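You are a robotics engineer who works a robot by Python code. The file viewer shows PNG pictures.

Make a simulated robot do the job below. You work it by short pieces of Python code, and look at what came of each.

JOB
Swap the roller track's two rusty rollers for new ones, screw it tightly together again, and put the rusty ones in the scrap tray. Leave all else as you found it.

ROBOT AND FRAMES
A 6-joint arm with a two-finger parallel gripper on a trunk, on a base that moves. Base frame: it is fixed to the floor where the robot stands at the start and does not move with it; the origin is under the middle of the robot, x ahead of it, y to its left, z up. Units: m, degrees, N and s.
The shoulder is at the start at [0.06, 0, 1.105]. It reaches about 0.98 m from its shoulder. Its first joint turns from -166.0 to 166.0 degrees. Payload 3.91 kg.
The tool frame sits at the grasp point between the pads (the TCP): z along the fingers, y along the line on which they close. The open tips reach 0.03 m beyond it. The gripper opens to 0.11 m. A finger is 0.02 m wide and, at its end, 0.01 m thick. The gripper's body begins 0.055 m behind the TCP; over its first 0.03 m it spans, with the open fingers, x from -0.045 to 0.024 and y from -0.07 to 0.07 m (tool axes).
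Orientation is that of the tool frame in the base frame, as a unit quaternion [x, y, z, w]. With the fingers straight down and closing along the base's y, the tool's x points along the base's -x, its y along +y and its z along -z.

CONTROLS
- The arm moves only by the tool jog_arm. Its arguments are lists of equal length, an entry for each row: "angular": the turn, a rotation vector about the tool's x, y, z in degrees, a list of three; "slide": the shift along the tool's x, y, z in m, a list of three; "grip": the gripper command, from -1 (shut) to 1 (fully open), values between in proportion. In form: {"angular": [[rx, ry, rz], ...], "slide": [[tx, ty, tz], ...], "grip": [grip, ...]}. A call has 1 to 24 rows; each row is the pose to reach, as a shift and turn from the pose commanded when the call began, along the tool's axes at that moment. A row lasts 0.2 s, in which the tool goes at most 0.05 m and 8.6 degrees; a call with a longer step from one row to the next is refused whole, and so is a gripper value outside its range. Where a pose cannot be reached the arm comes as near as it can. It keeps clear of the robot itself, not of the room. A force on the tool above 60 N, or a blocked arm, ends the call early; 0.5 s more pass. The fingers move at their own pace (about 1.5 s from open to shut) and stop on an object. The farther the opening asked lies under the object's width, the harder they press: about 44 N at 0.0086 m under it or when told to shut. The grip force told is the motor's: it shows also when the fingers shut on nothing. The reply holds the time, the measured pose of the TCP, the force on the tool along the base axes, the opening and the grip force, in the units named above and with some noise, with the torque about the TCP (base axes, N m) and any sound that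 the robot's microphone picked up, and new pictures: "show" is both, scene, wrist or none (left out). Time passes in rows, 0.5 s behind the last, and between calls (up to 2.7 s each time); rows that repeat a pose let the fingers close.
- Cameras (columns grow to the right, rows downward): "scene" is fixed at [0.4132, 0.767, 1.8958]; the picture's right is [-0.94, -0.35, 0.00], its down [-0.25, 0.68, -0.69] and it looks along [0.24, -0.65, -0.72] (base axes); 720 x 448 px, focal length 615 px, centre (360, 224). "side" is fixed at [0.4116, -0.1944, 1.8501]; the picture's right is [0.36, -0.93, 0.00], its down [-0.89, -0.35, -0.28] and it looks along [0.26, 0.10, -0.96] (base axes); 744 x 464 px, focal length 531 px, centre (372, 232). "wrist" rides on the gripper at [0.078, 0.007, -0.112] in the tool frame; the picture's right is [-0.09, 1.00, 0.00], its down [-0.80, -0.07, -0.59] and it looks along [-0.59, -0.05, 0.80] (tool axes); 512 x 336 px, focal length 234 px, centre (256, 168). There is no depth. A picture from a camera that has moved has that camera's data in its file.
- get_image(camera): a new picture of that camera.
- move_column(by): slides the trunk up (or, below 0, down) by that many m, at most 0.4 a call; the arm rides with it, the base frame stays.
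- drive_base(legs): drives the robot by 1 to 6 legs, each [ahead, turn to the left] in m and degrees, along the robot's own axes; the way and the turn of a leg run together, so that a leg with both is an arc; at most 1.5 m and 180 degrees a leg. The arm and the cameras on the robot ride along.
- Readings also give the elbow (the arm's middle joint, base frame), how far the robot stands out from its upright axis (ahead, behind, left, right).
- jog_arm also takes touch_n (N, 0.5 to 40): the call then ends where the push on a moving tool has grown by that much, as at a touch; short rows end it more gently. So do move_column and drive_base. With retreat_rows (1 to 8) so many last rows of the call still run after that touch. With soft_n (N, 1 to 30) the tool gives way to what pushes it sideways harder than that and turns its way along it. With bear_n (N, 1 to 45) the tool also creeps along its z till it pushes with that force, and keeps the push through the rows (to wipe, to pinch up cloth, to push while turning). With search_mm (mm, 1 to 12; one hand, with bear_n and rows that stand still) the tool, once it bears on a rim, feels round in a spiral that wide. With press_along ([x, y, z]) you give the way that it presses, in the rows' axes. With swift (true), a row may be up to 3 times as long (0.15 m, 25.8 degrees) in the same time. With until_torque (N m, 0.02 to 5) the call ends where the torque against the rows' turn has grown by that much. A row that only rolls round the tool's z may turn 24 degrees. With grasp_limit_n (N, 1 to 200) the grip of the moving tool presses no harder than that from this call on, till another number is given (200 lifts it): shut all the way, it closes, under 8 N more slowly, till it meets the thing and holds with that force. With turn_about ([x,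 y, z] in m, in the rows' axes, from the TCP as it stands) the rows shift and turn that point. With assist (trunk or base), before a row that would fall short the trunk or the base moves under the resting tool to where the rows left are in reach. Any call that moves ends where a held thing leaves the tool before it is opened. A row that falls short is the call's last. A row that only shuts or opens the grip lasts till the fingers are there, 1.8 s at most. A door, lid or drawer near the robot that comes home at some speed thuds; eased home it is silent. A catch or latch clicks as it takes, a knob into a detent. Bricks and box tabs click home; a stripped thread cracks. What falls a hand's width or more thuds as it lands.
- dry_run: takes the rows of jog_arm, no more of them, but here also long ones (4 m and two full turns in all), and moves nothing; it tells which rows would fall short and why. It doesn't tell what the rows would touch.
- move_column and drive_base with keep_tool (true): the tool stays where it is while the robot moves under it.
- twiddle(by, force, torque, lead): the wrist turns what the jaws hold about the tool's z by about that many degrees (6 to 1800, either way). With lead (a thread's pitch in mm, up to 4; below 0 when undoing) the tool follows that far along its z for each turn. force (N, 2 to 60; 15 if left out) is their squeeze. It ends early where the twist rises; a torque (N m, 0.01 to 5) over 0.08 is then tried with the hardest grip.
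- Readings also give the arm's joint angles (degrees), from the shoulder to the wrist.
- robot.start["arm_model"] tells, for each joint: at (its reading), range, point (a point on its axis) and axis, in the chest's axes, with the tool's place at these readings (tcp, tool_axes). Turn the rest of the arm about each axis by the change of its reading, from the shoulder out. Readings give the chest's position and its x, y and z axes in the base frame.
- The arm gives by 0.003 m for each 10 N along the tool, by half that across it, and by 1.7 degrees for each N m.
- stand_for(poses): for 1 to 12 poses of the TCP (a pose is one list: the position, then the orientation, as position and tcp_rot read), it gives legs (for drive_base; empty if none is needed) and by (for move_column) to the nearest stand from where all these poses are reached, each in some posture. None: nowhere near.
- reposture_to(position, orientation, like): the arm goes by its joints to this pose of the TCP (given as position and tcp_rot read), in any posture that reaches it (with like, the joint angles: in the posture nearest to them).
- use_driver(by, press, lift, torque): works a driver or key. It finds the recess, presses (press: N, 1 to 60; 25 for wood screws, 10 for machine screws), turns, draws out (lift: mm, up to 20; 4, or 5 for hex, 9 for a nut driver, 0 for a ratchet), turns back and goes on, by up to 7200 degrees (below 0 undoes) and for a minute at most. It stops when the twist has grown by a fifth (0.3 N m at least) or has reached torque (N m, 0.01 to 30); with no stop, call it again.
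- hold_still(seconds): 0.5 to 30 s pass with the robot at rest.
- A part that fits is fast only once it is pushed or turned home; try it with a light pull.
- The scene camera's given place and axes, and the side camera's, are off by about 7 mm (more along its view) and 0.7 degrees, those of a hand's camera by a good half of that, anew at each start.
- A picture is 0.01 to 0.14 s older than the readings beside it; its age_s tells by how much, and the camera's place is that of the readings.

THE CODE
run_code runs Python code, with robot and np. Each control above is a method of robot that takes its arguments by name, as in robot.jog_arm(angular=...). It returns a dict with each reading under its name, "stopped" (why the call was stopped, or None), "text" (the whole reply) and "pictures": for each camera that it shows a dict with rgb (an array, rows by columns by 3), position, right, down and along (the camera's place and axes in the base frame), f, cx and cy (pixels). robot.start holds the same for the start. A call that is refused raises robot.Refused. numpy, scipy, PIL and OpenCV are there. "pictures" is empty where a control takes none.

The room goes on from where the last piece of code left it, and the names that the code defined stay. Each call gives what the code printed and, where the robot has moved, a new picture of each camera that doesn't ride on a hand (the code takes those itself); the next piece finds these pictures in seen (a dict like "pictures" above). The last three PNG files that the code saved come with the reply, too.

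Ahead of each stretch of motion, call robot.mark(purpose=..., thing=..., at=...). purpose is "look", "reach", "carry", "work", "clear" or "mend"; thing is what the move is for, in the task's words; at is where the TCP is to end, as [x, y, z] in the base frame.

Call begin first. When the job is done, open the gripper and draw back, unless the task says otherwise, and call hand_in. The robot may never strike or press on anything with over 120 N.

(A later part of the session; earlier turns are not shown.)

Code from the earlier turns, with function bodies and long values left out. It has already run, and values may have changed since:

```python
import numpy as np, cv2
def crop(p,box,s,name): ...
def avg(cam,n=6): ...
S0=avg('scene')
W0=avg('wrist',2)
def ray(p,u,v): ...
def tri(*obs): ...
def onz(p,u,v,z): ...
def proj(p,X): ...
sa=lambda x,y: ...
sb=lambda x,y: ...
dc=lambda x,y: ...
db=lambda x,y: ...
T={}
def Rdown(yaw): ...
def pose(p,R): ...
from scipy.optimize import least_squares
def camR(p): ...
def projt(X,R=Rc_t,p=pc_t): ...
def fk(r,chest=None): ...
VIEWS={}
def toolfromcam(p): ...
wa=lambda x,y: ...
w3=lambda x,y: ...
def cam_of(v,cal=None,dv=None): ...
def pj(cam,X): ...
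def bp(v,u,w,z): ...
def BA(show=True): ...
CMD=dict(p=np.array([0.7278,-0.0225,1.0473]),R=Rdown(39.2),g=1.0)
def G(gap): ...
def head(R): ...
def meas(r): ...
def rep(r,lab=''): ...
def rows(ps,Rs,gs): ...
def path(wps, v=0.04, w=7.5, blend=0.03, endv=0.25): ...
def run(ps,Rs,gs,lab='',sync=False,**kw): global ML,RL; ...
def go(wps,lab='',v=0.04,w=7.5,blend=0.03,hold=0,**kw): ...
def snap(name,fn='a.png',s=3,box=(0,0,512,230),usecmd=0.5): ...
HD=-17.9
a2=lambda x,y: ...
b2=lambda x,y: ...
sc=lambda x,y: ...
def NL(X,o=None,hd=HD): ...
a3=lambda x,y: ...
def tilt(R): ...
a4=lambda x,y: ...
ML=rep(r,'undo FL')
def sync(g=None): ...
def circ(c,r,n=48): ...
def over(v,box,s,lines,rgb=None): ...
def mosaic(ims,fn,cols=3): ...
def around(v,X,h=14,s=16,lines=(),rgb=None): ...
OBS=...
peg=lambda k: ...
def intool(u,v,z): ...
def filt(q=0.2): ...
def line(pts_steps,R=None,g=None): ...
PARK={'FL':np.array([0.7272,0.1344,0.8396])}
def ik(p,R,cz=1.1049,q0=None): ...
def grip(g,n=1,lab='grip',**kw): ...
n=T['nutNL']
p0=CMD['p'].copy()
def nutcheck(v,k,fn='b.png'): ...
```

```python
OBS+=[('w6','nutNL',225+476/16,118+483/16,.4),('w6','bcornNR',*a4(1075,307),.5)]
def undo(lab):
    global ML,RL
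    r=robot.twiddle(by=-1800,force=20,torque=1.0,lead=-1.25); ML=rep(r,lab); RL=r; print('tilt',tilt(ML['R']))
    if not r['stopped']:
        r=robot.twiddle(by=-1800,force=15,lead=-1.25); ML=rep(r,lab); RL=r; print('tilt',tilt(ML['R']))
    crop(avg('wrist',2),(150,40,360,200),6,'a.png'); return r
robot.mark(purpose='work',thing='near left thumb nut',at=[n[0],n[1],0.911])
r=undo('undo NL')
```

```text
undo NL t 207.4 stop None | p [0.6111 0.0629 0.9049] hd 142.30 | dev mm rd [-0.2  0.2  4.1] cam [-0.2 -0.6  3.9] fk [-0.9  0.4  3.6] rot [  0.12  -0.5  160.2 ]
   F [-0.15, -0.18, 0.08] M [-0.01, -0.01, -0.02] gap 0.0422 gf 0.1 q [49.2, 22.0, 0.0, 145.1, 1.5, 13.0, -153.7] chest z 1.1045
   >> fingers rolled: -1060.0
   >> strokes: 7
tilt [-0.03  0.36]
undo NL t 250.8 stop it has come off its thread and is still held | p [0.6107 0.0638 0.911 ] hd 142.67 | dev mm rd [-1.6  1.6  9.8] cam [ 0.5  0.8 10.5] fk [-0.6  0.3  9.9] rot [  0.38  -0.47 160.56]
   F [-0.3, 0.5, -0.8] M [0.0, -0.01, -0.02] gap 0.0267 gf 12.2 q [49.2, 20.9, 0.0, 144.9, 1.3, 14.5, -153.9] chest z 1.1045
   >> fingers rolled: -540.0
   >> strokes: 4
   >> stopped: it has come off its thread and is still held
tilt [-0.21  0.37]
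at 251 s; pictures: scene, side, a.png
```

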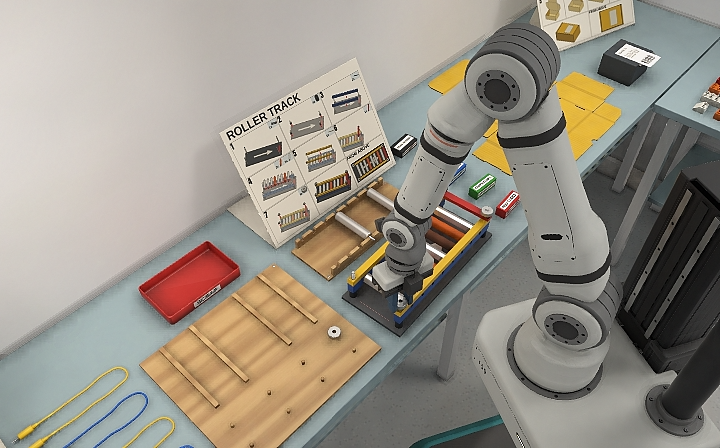

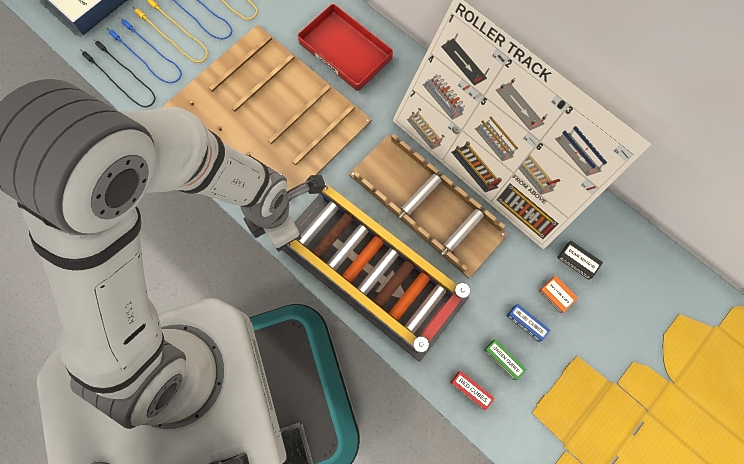

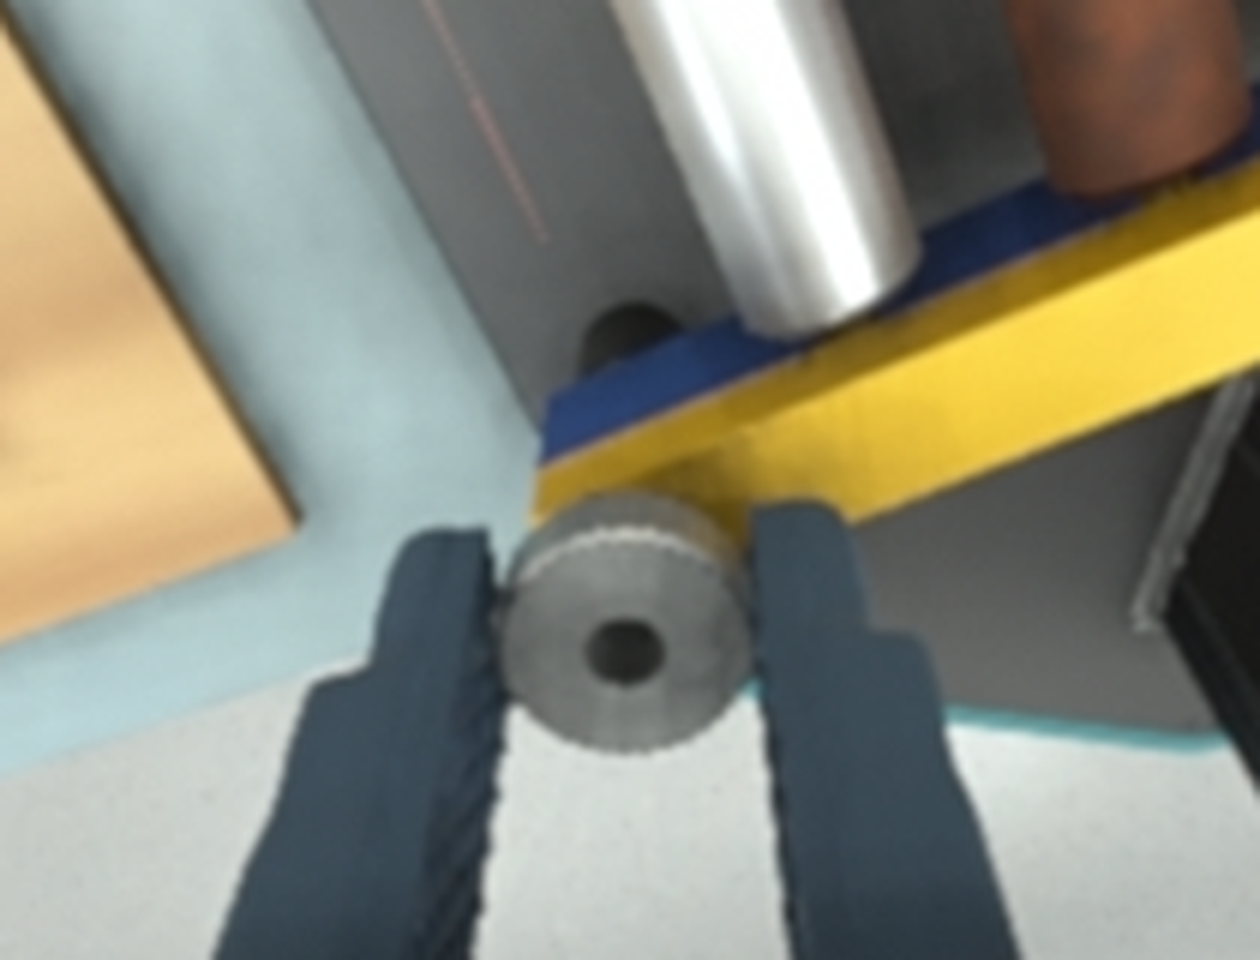

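```python
def park(key,peg,off,mid,zt=0.8396,hd=72):
    sync(-1.0); CMD['var']=0.5**2
    R=Rdown(hd); t=T[peg]-R.apply([off[0],off[1],0]); p0=CMD['p'].copy(); h0=head(CMD['R'])
    go([(p0+[0,0,0.012],Rdown(h0),-1),(p0+[0,0,0.030],Rdown(h0),-1)]+mid+[([t[0],t[1],0.868],R,-1)],'over '+peg,v=0.035,blend=0.012,grasp_limit_n=20); filt()
    snap('k'+key,box=(150,40,360,200),s=6,usecmd=1)
    around('k'+key,T[peg],h=24,s=16,lines=[circ(T[peg],.0032),circ([*T[peg][:2],0.8055],.0032)]).save('b.png')
    return t
robot.mark(purpose='carry',thing='near left thumb nut',at=[0.6764,0.155,0.84])
t=park('NL','p1',(0,-0.0002),[([0.672,0.147,0.93],Rdown(95),-1)])
print(t)
```

```text
over p1 t 253.6 stop None | p [0.6773 0.1544 0.8689] hd 72.18 | dev mm rd [ 0.8 -0.6  0.7] cam [ 1.5 -0.9  1.2] fk [ 1.2 -0.7  1. ] rot [-0.06  0.08  0.18]
   F [-0.3, -0.7, -0.2] M [-0.03, 0.07, -0.01] gap 0.0266 gf 17.1 q [33.0, 32.0, 0.0, 134.2, -0.2, 13.9, -65.7] chest z 1.1045
   >> joints allow a turn about the tool's z of: [240.0, -110.0]
[0.6762 0.1551 0.8143]
at 254 s; pictures: scene, side, a.png, b.png
```

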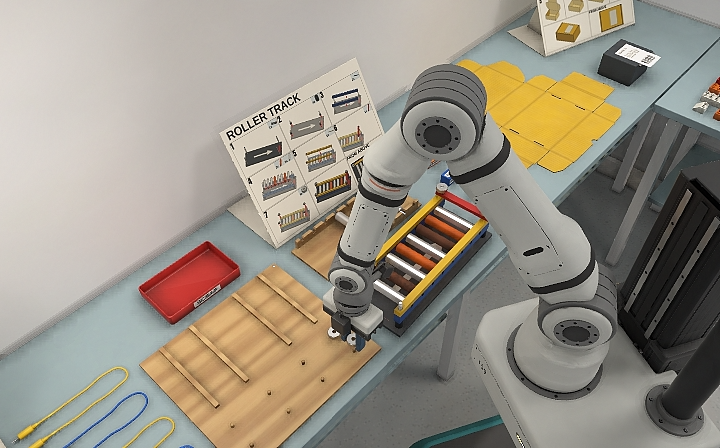

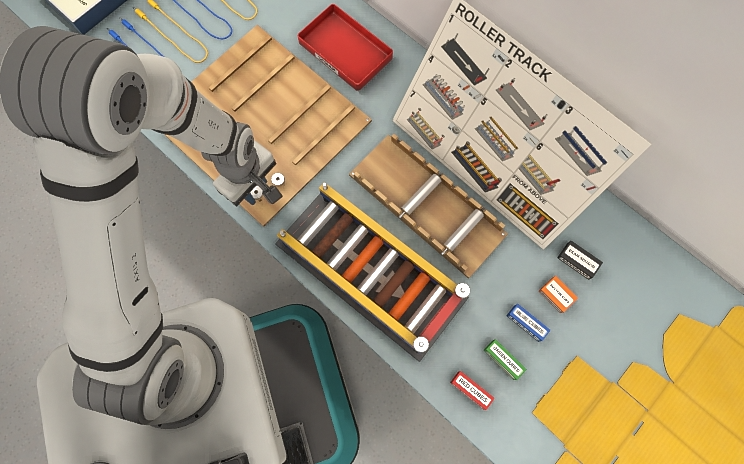

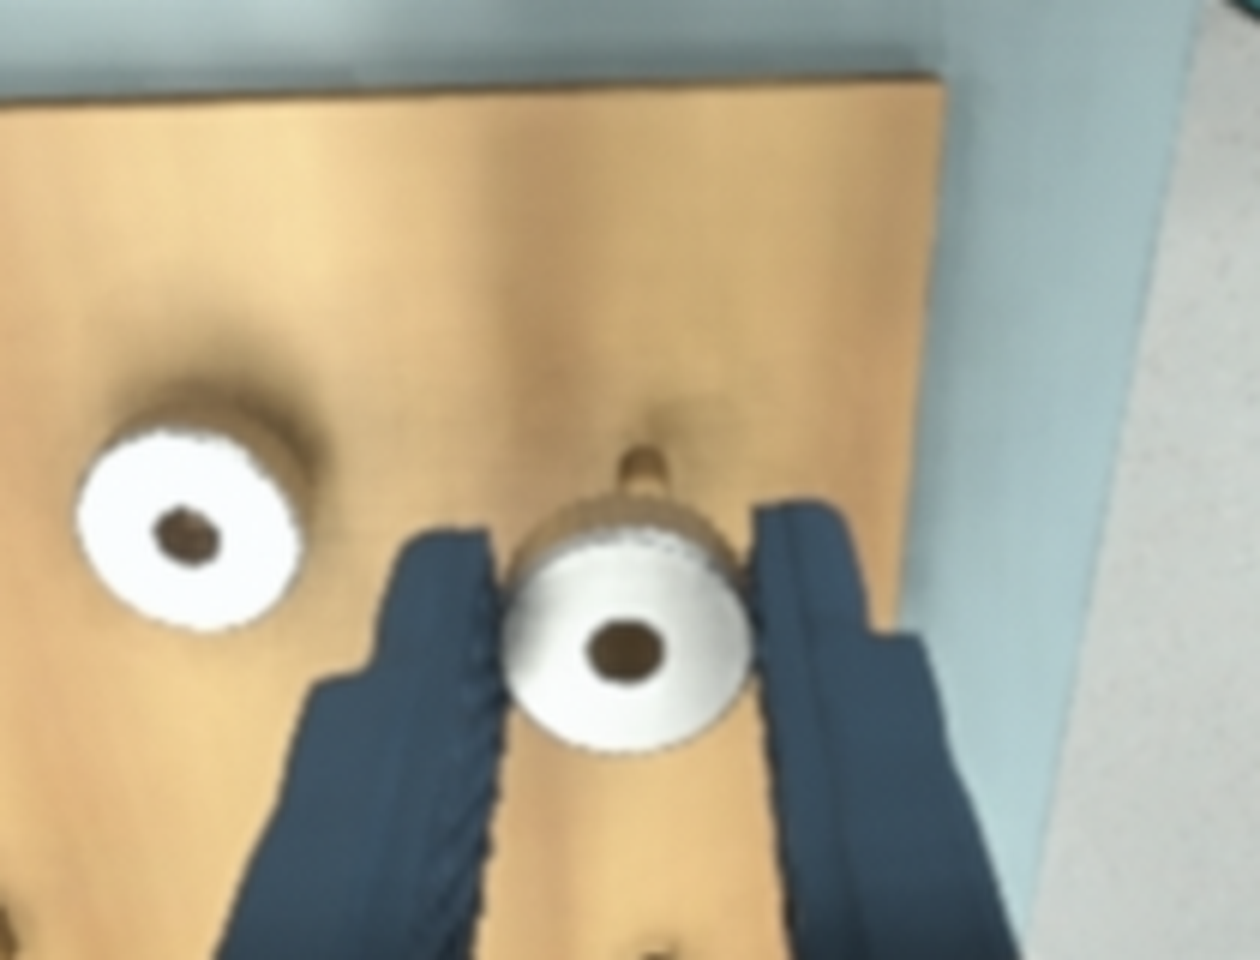

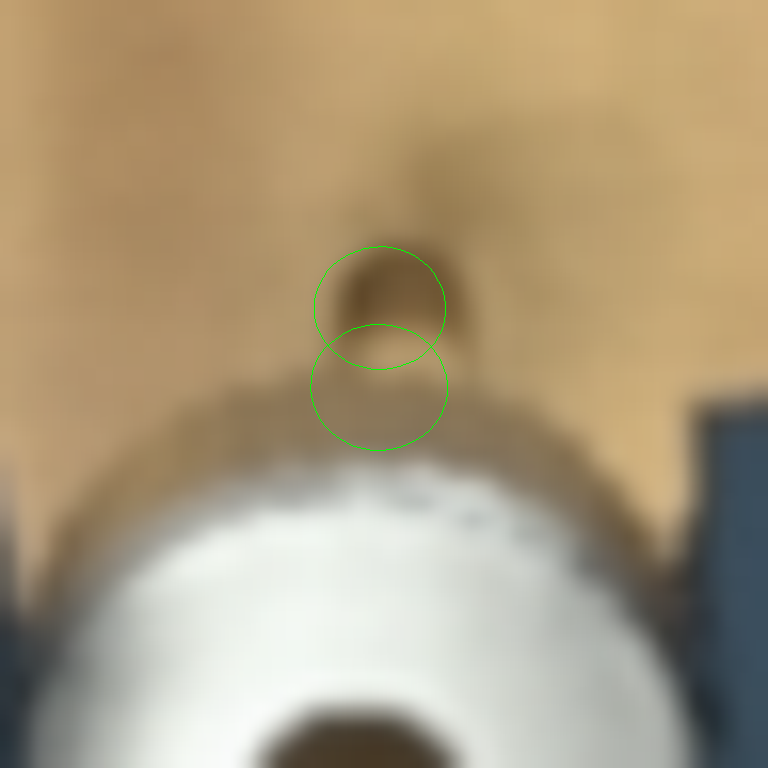

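```python
def vfix(v,X,du,dv):
    # point X is seen du,dv pixels off its projection: shift the believed tool place
    q=pj(cam_of(v),X);d=bp(v,q[0]+du,q[1]+dv,X[2])-X;CMD['p']=CMD['p']-d;VIEWS[v]['p']=VIEWS[v]['p']-d;CMD['var']=0.3**2;print('belief shifted mm',(-d*1e3).round(2))
def touch(t,z1,z2,lab,n=3,s1=0.005,s2=0.002):
    r=run(*line([([t[0],t[1],z1],s1),([t[0],t[1],z2],s2)]),lab,touch_n=n)
    CMD['p'][:2]=t[:2];return r
vfix('kNL',T['p1'],21/16,-4/16)
r=touch(t,0.856,0.837,'down on p1')
PARK['NL']=CMD['p'].copy()
if CMD['p'][2]<0.843:
    robot.mark(purpose='clear',thing='near left thumb nut',at=CMD['p'].tolist()); grip(G(0.040))
    n=T['nutNR']
    robot.mark(purpose='reach',thing='near right thumb nut',at=[n[0],n[1],0.908])
    p0=CMD['p'].copy()
    r=go([(p0+[0,0,0.04],None,None),([0.655,0.125,0.955],Rdown(50),None),([n[0]+0.005,n[1]+0.015,0.965],Rdown(-55),None),([n[0],n[1],0.948],Rdown(-62),None)],'over NR',v=0.04,blend=0.02); filt()
    snap('w7',usecmd=1); nutcheck('w7','nutNR')
```

```text
belief shifted mm [ 0.98 -0.2  -0.  ]
down on p1 t 256.8 stop stopped in row 13: the force on the tool changed by as much as was asked; the commanded pose now lies on the row's line, as far along as the tool got | p [0.6757 0.1557 0.8398] hd 72.32 | dev mm rd [-0.7  0.5  3.3] cam [0.4 0.9 2.5] fk [-0.8  0.4  2.4] rot [-0.01  0.01  0.32]
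   F [0.6, -0.1, 0.9] M [0.03, -0.02, 0.01] gap 0.0266 gf 16.9 q [32.8, 36.7, 0.0, 133.9, -0.2, 9.5, -65.7] chest z 1.1045
   >> joints allow a turn about the tool's z of: [240.0, -110.0]
   >> stopped in row 13: the force on the tool changed by as much as was asked; the commanded pose now lies on the row's line, as far along as the tool got
   (synced)
grip t 257.6 stop None | p [0.6757 0.1557 0.8397] hd 72.33 | dev mm rd [-0.6  0.5  0.3] cam [ 0.4  0.9 -0.6] fk [-0.8  0.4 -0.4] rot [-0.04 -0.    0.33]
   F [0.33, 0.0, 0.06] M [0.0, -0.05, -0.02] gap 0.0396 gf 0.1 q [32.8, 36.7, 0.0, 133.9, -0.2, 9.5, -65.7] chest z 1.1045
   >> joints allow a turn about the tool's z of: [240.0, -110.0]
over NR t 262.2 stop None | p [ 0.5085 -0.2528  0.9473] hd -61.96 | dev mm rd [-2.2 -0.9 -1.1] cam [-1.1 -1.9 -0.3] fk [-1.5 -1.1 -0.4] rot [-0.01 -0.13  0.04]
   F [0.1, -0.1, 0.5] M [0.01, -0.01, 0.01] gap 0.0396 gf 0.0 q [101.0, 24.3, 0.0, 125.7, 0.2, 29.9, 0.0] chest z 1.1045
   >> joints allow a turn about the tool's z of: [170.0, -170.0]
box origin [226.  90.]
at 262 s; pictures: scene, side, a.png, b.png
```

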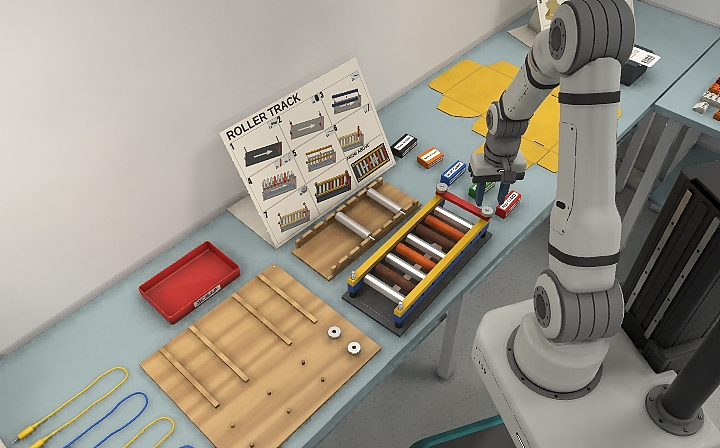

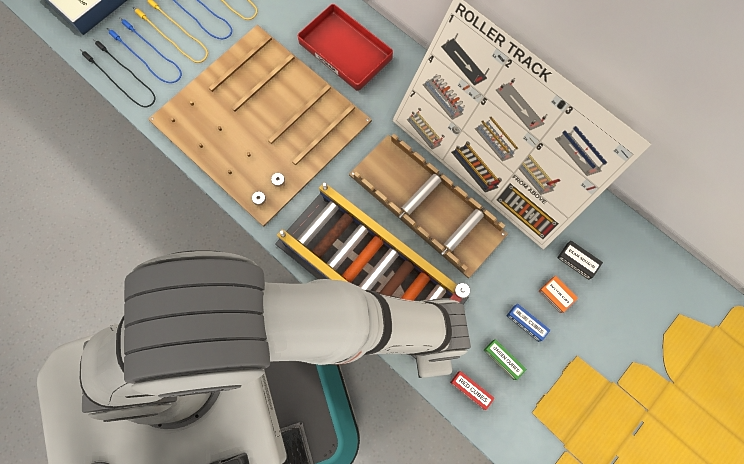

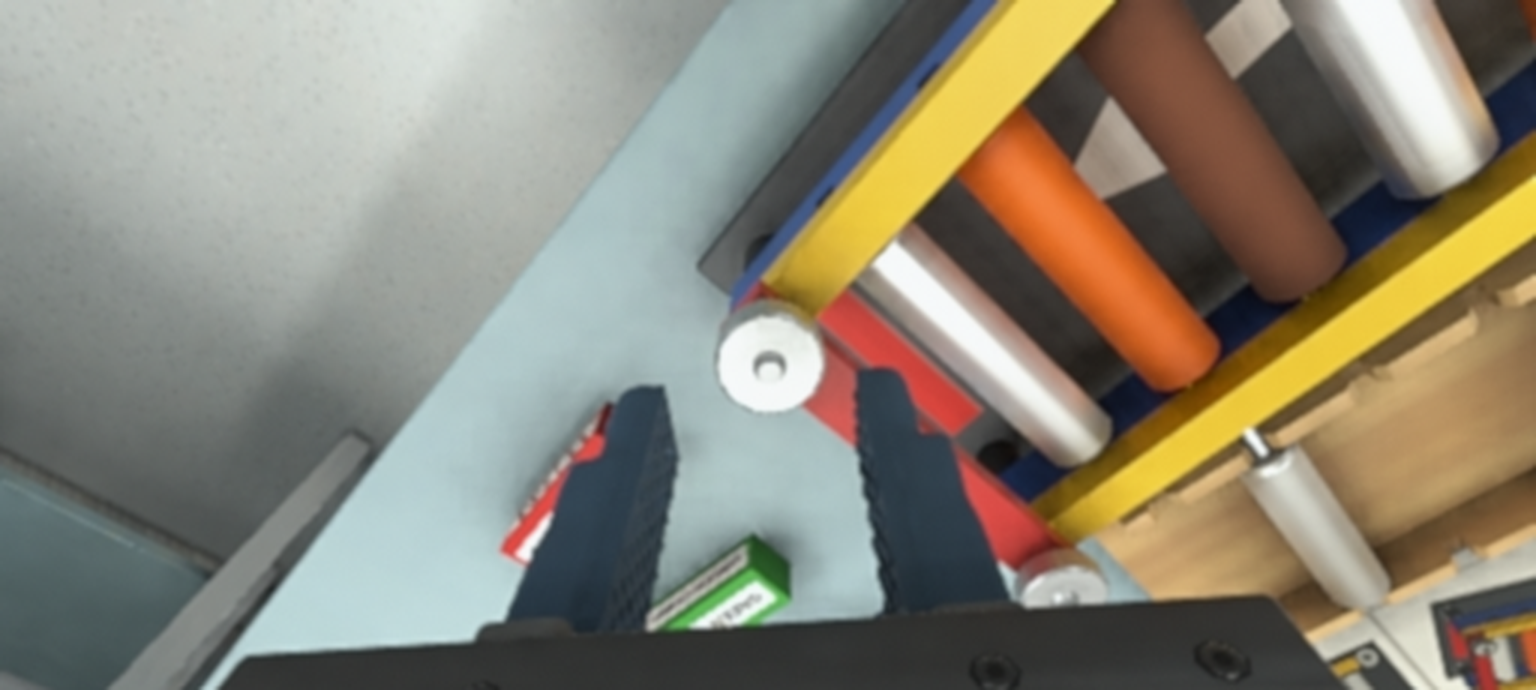

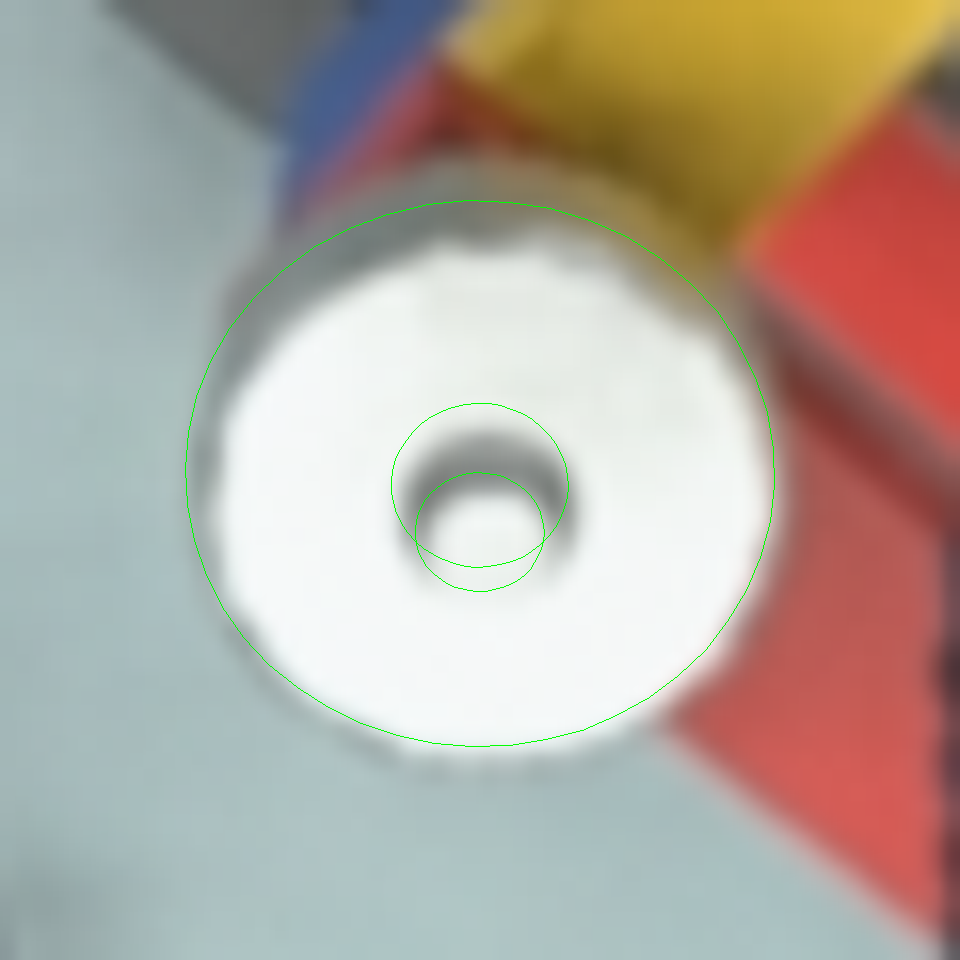

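```python
def filt(q=0.8):
    v=CMD.get('var',0.45**2)+q**2;K=v/(v+0.42**2);CMD['p']=CMD['p']+K*(ML['p']-CMD['p']);CMD['var']=v*(1-K)
filt(); VIEWS['w7']['p']=CMD['p'].copy()
OBS+=[('w7','nutNR',226+490/16,90+503/16,.4),('w7','studNR',226+489/16,90+541/16,.4),('w7','nutFR',*w3(1065,596),1.5),('w7','ax2',*w3(1248,436),2)]
OBS[:]=[o for o in OBS if not(o[0]=='w7' and o[1] in('ax2','studNR'))]
BA(); 
for k in('nutNR','nutFR','nutNL','nutFL'): print(k,T[k])
crop(VIEWS['w7']['rgb'],(225,80,385,205),8,'a.png')
crop(S0,(425,175,505,235),16,'b.png')
crop(W0,(290,155,400,215),12,'c.png')
```

```text
S [-1.3707  3.4576  0.0312] [-0.5796 -0.8634 -0.3189]
D [ 2.6795  2.6708 -0.2273] [-0.178   0.0049  0.1653]
W [ 1.6533 -1.9619  5.6433] [ 0.0233 -0.3266 -0.0352]
rms 0.36648193222404835 fing [ 0.4 -0.4  1.   0.7 -0.4 -0.5 -0.5  1.9]
nutNR [ 0.5101 -0.2524  0.8898]
nutFR [ 0.6286 -0.2905  0.8898]
nutNL [0.6116 0.0629 0.8825]
nutFL [0.7294 0.0242 0.8824]
at 262 s; pictures: a.png, b.png, c.png
```

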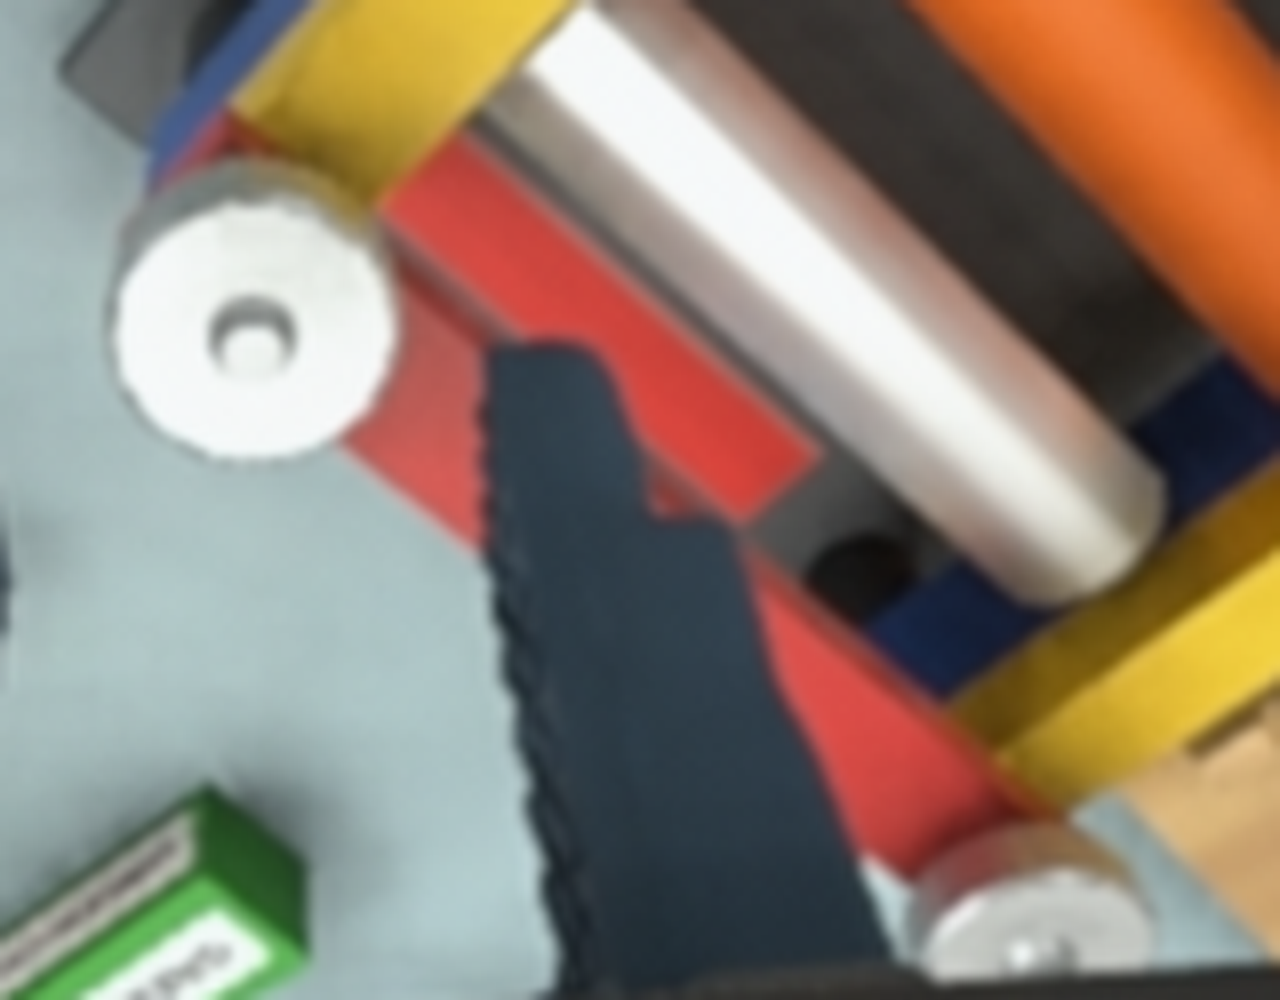

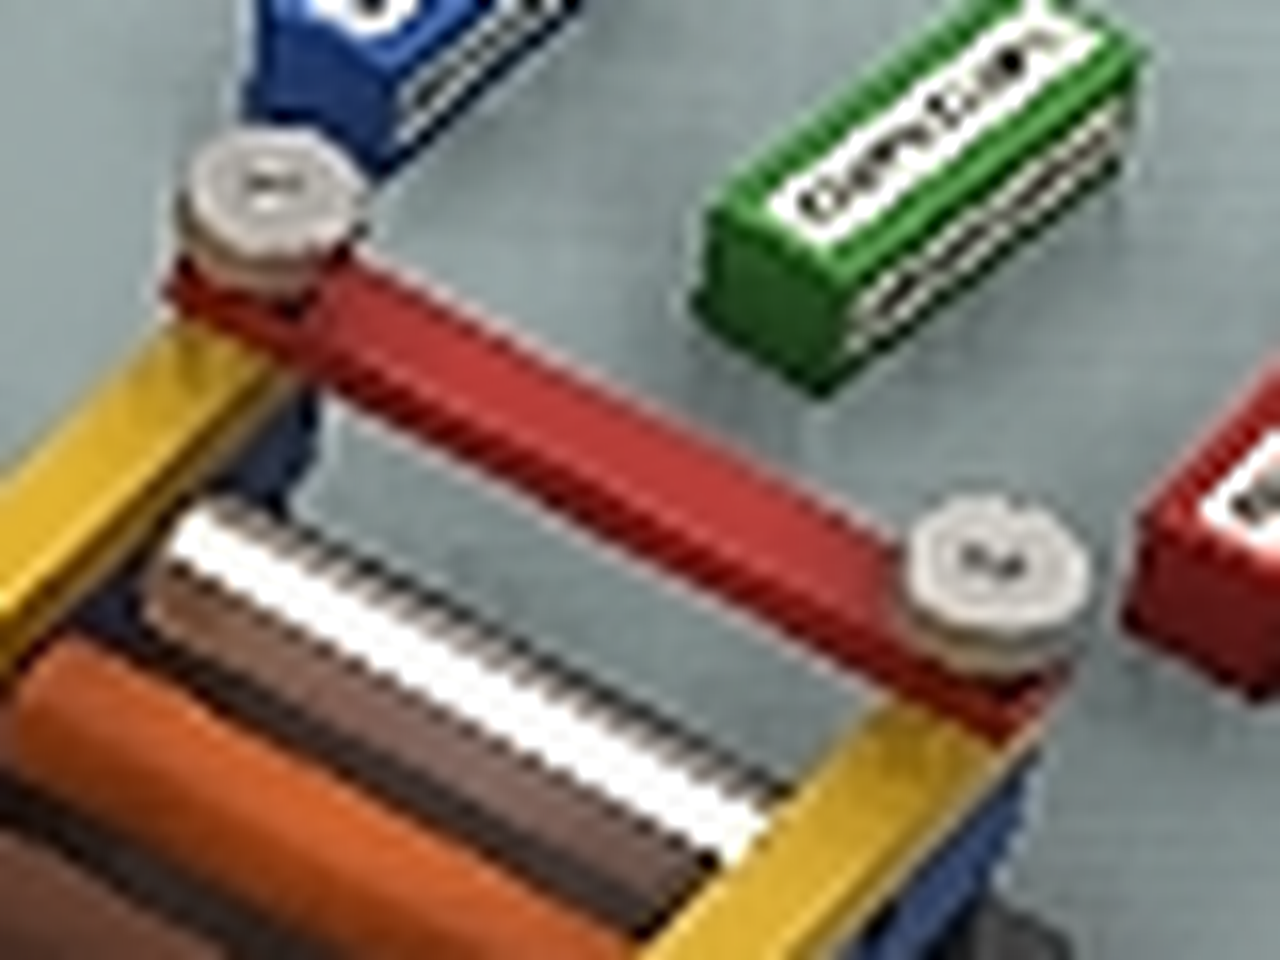

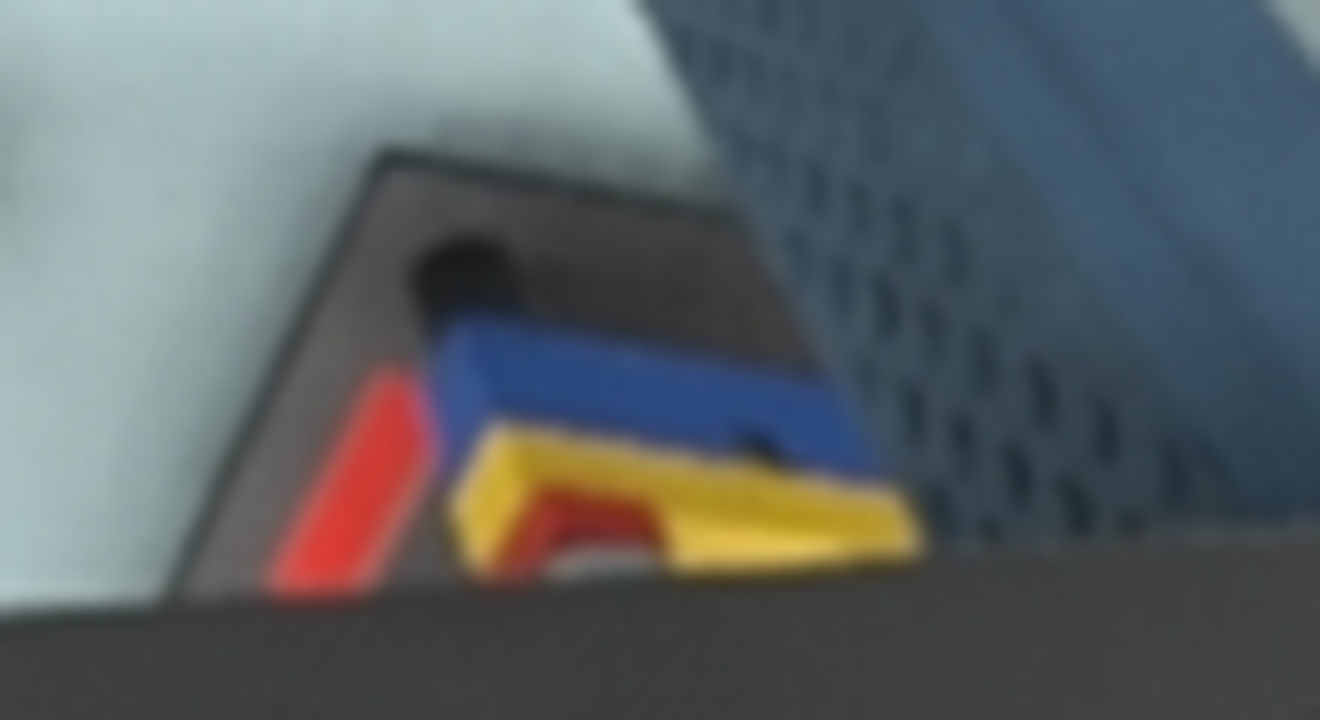

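```python
n=T['nutNR']
r=go([([n[0],n[1],0.9085],None,None)],'at NR',v=0.02); filt(0.4)
snap('w8',box=(150,40,360,200),s=6,usecmd=1); nutcheck('w8','nutNR')
print(intool(*pj(cam_of('w8'),T['nutNR']),0.0185))
```

```text
at NR t 263.3 stop None | p [ 0.5105 -0.252   0.9094] hd -61.83 | dev mm rd [0.3 0.2 0.6] cam [ 0.9 -0.2  1.5] fk [0.4 0.9 0.9] rot [-0.11 -0.15  0.18]
   F [0.0, -0.5, 1.0] M [-0.03, 0.01, -0.02] gap 0.0395 gf 0.2 q [100.7, 29.3, 0.0, 126.2, 0.2, 24.4, 0.2] chest z 1.1046
   >> joints allow a turn about the tool's z of: [170.0, -170.0]
box origin [224. 118.]
[ 0.0005 -0.0003  0.0185]
at 263 s; pictures: scene, side, a.png, b.png
```

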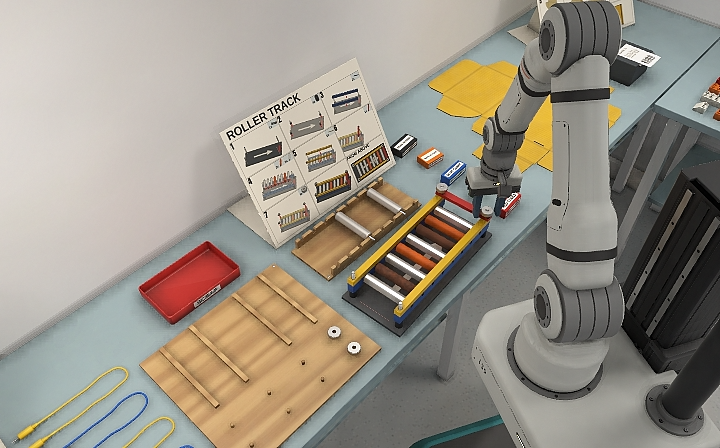

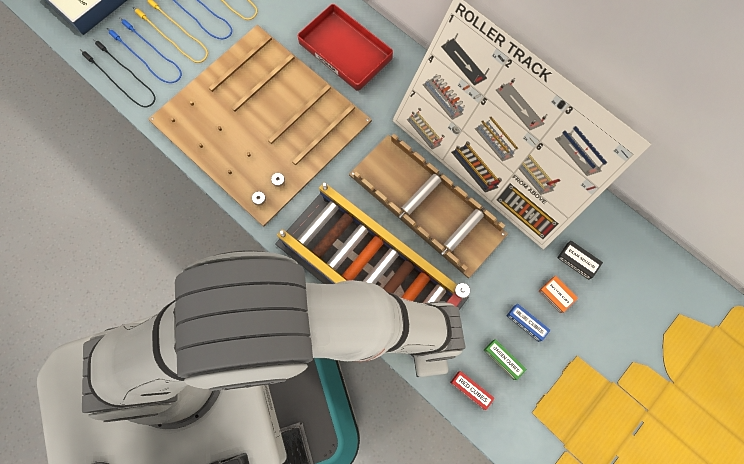

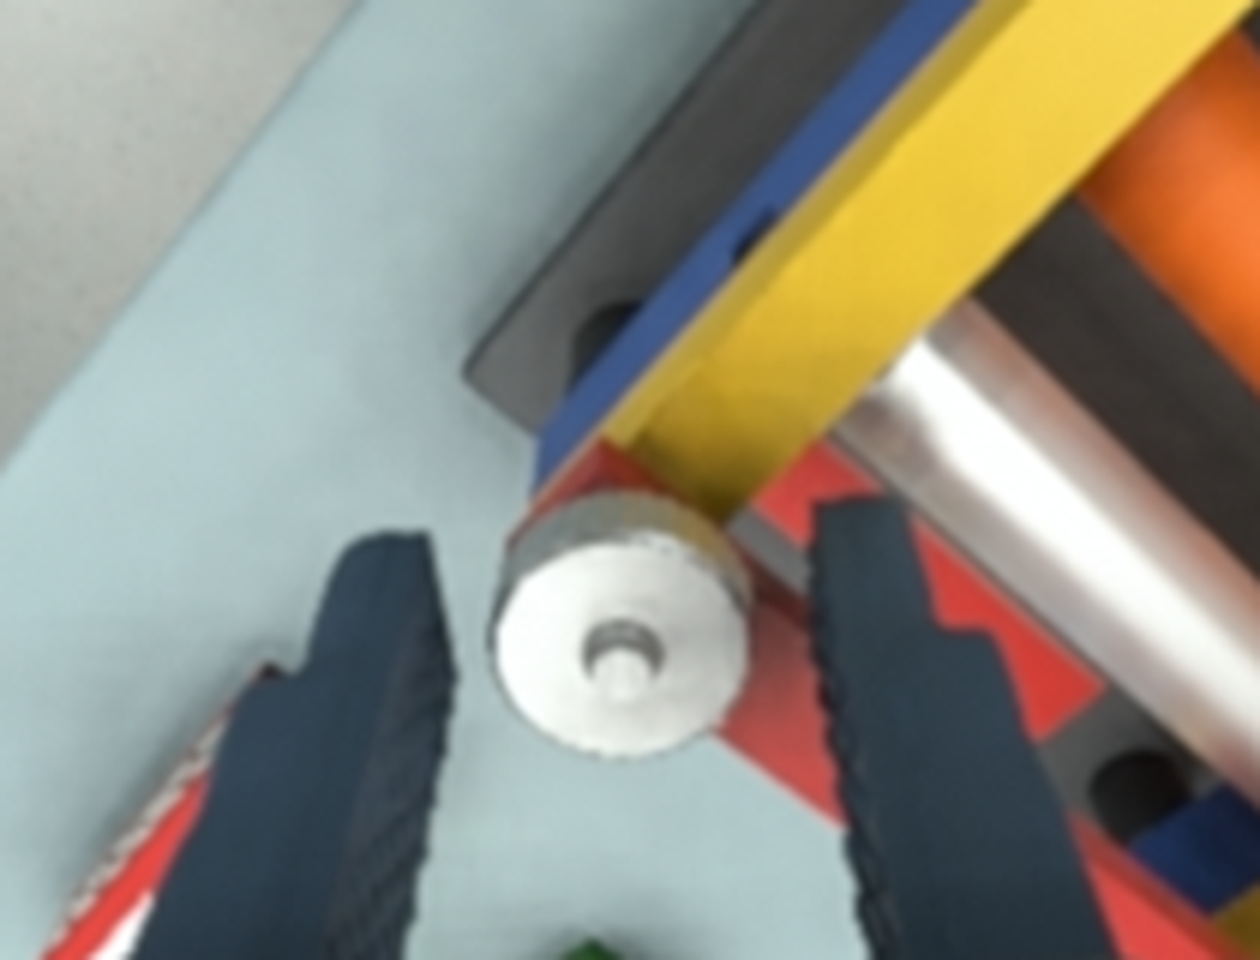

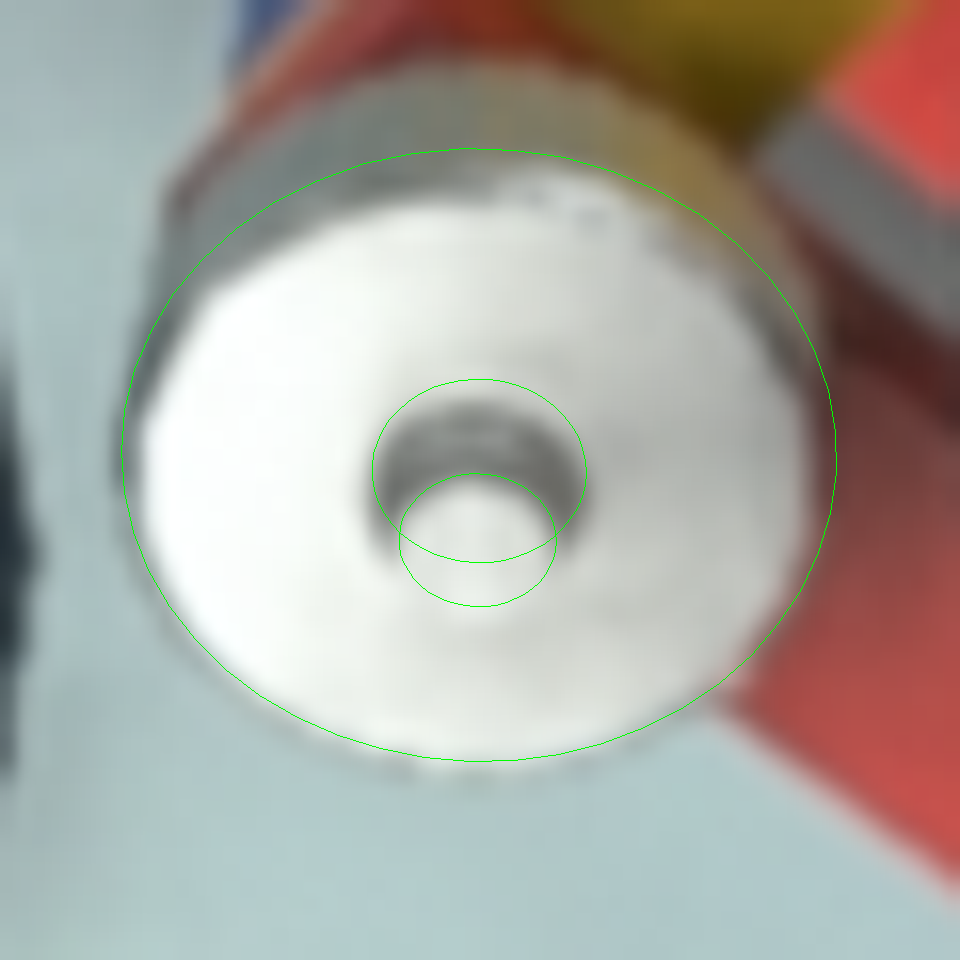

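```python
OBS+=[('w8','nutNR',224+476/16,118+486/16,.4)]
robot.mark(purpose='work',thing='near right thumb nut',at=[n[0],n[1],0.919])
r=undo('undo NR')
```

```text
undo NR t 336.1 stop None | p [ 0.5098 -0.2517  0.9134] hd 87.57 | dev mm rd [-1.1  0.   4.5] cam [0.5 0.3 4. ] fk [-0.4  0.9  4.2] rot [  0.75  -0.86 149.57]
   F [0.04, -0.15, 0.0] M [0.04, -0.01, 0.01] gap 0.0414 gf 0.0 q [100.7, 29.0, 0.0, 125.7, 0.0, 26.1, -149.0] chest z 1.1045
   >> fingers rolled: -1050.0
   >> strokes: 7
tilt [-0.37  0.76]
undo NR t 392.7 stop it has come off its thread and is still held | p [ 0.5098 -0.2521  0.9201] hd 87.72 | dev mm rd [-0.8 -0.4 10.2] cam [ 0.5 -0.6 11.5] fk [-0.8  0.8 11.9] rot [  1.16  -0.53 149.72]
   F [0.1, 0.1, -0.7] M [0.01, -0.02, -0.01] gap 0.0266 gf 13.9 q [100.6, 28.0, 0.0, 125.6, -0.7, 27.3, -148.4] chest z 1.1045
   >> fingers rolled: -720.0
   >> strokes: 5
   >> stopped: it has come off its thread and is still held
tilt [-0.72  0.6 ]
at 393 s; pictures: scene, side, a.png
```

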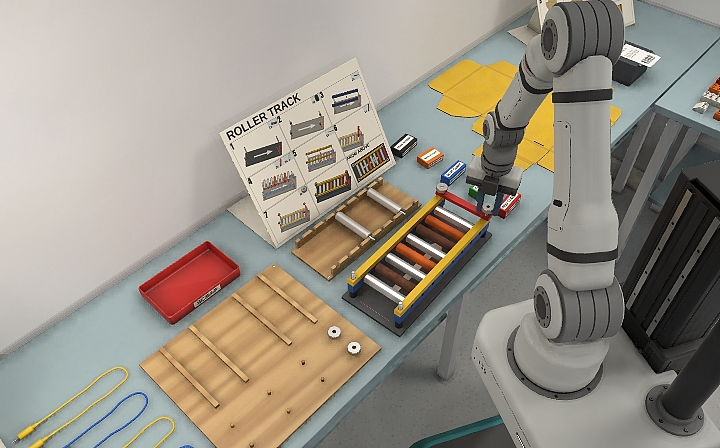

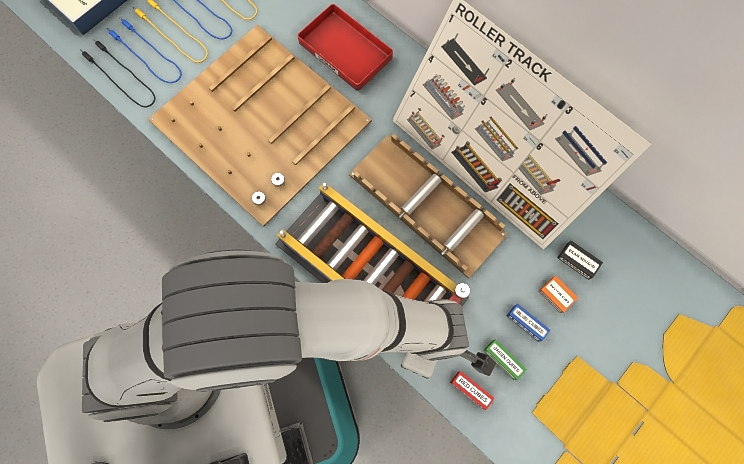

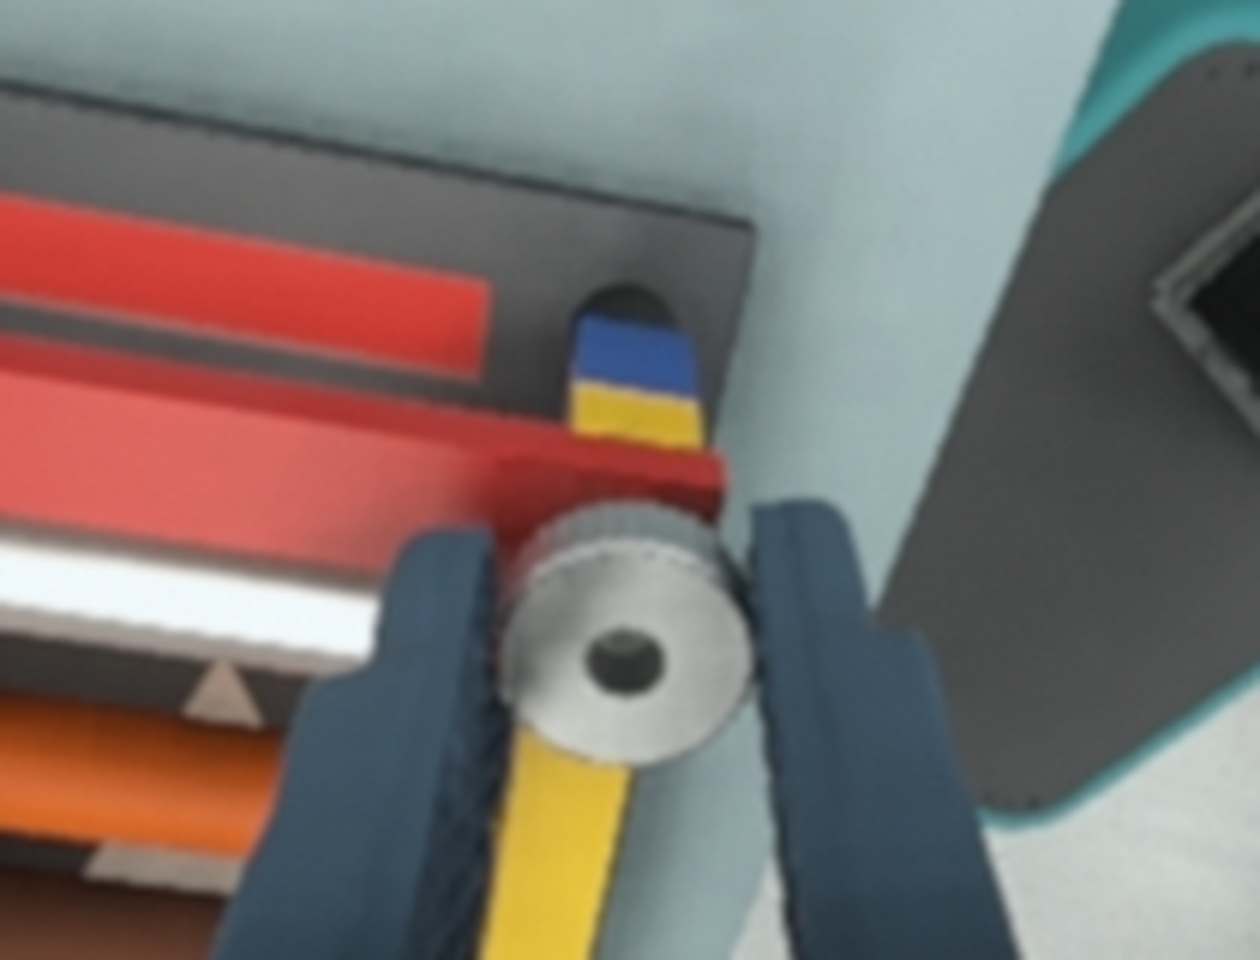

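```python
BA(False)
robot.mark(purpose='carry',thing='near right thumb nut',at=[0.709,0.2377,0.84])
t=park('NR','p3',(-0.001,-0.0002),[([0.56,-0.15,0.965],Rdown(84),-1),([0.66,0.09,0.955],Rdown(76),-1),([0.705,0.228,0.91],Rdown(72),-1)])
print(t)
```

```text
over p3 t 396.9 stop None | p [0.7077 0.2389 0.8685] hd 72.23 | dev mm rd [-0.4  2.1  0.2] cam [-0.3  1.4  0.7] fk [-1.1  1.2  0.7] rot [0.1  0.05 0.23]
   F [0.1, -0.6, 0.0] M [0.01, 0.05, 0.02] gap 0.0265 gf 16.9 q [21.9, 34.9, 0.0, 126.2, 0.2, 19.0, -55.1] chest z 1.1045
   >> joints allow a turn about the tool's z of: [220.0, -120.0]
[0.7083 0.2373 0.8137]
at 397 s; pictures: scene, side, a.png, b.png
```

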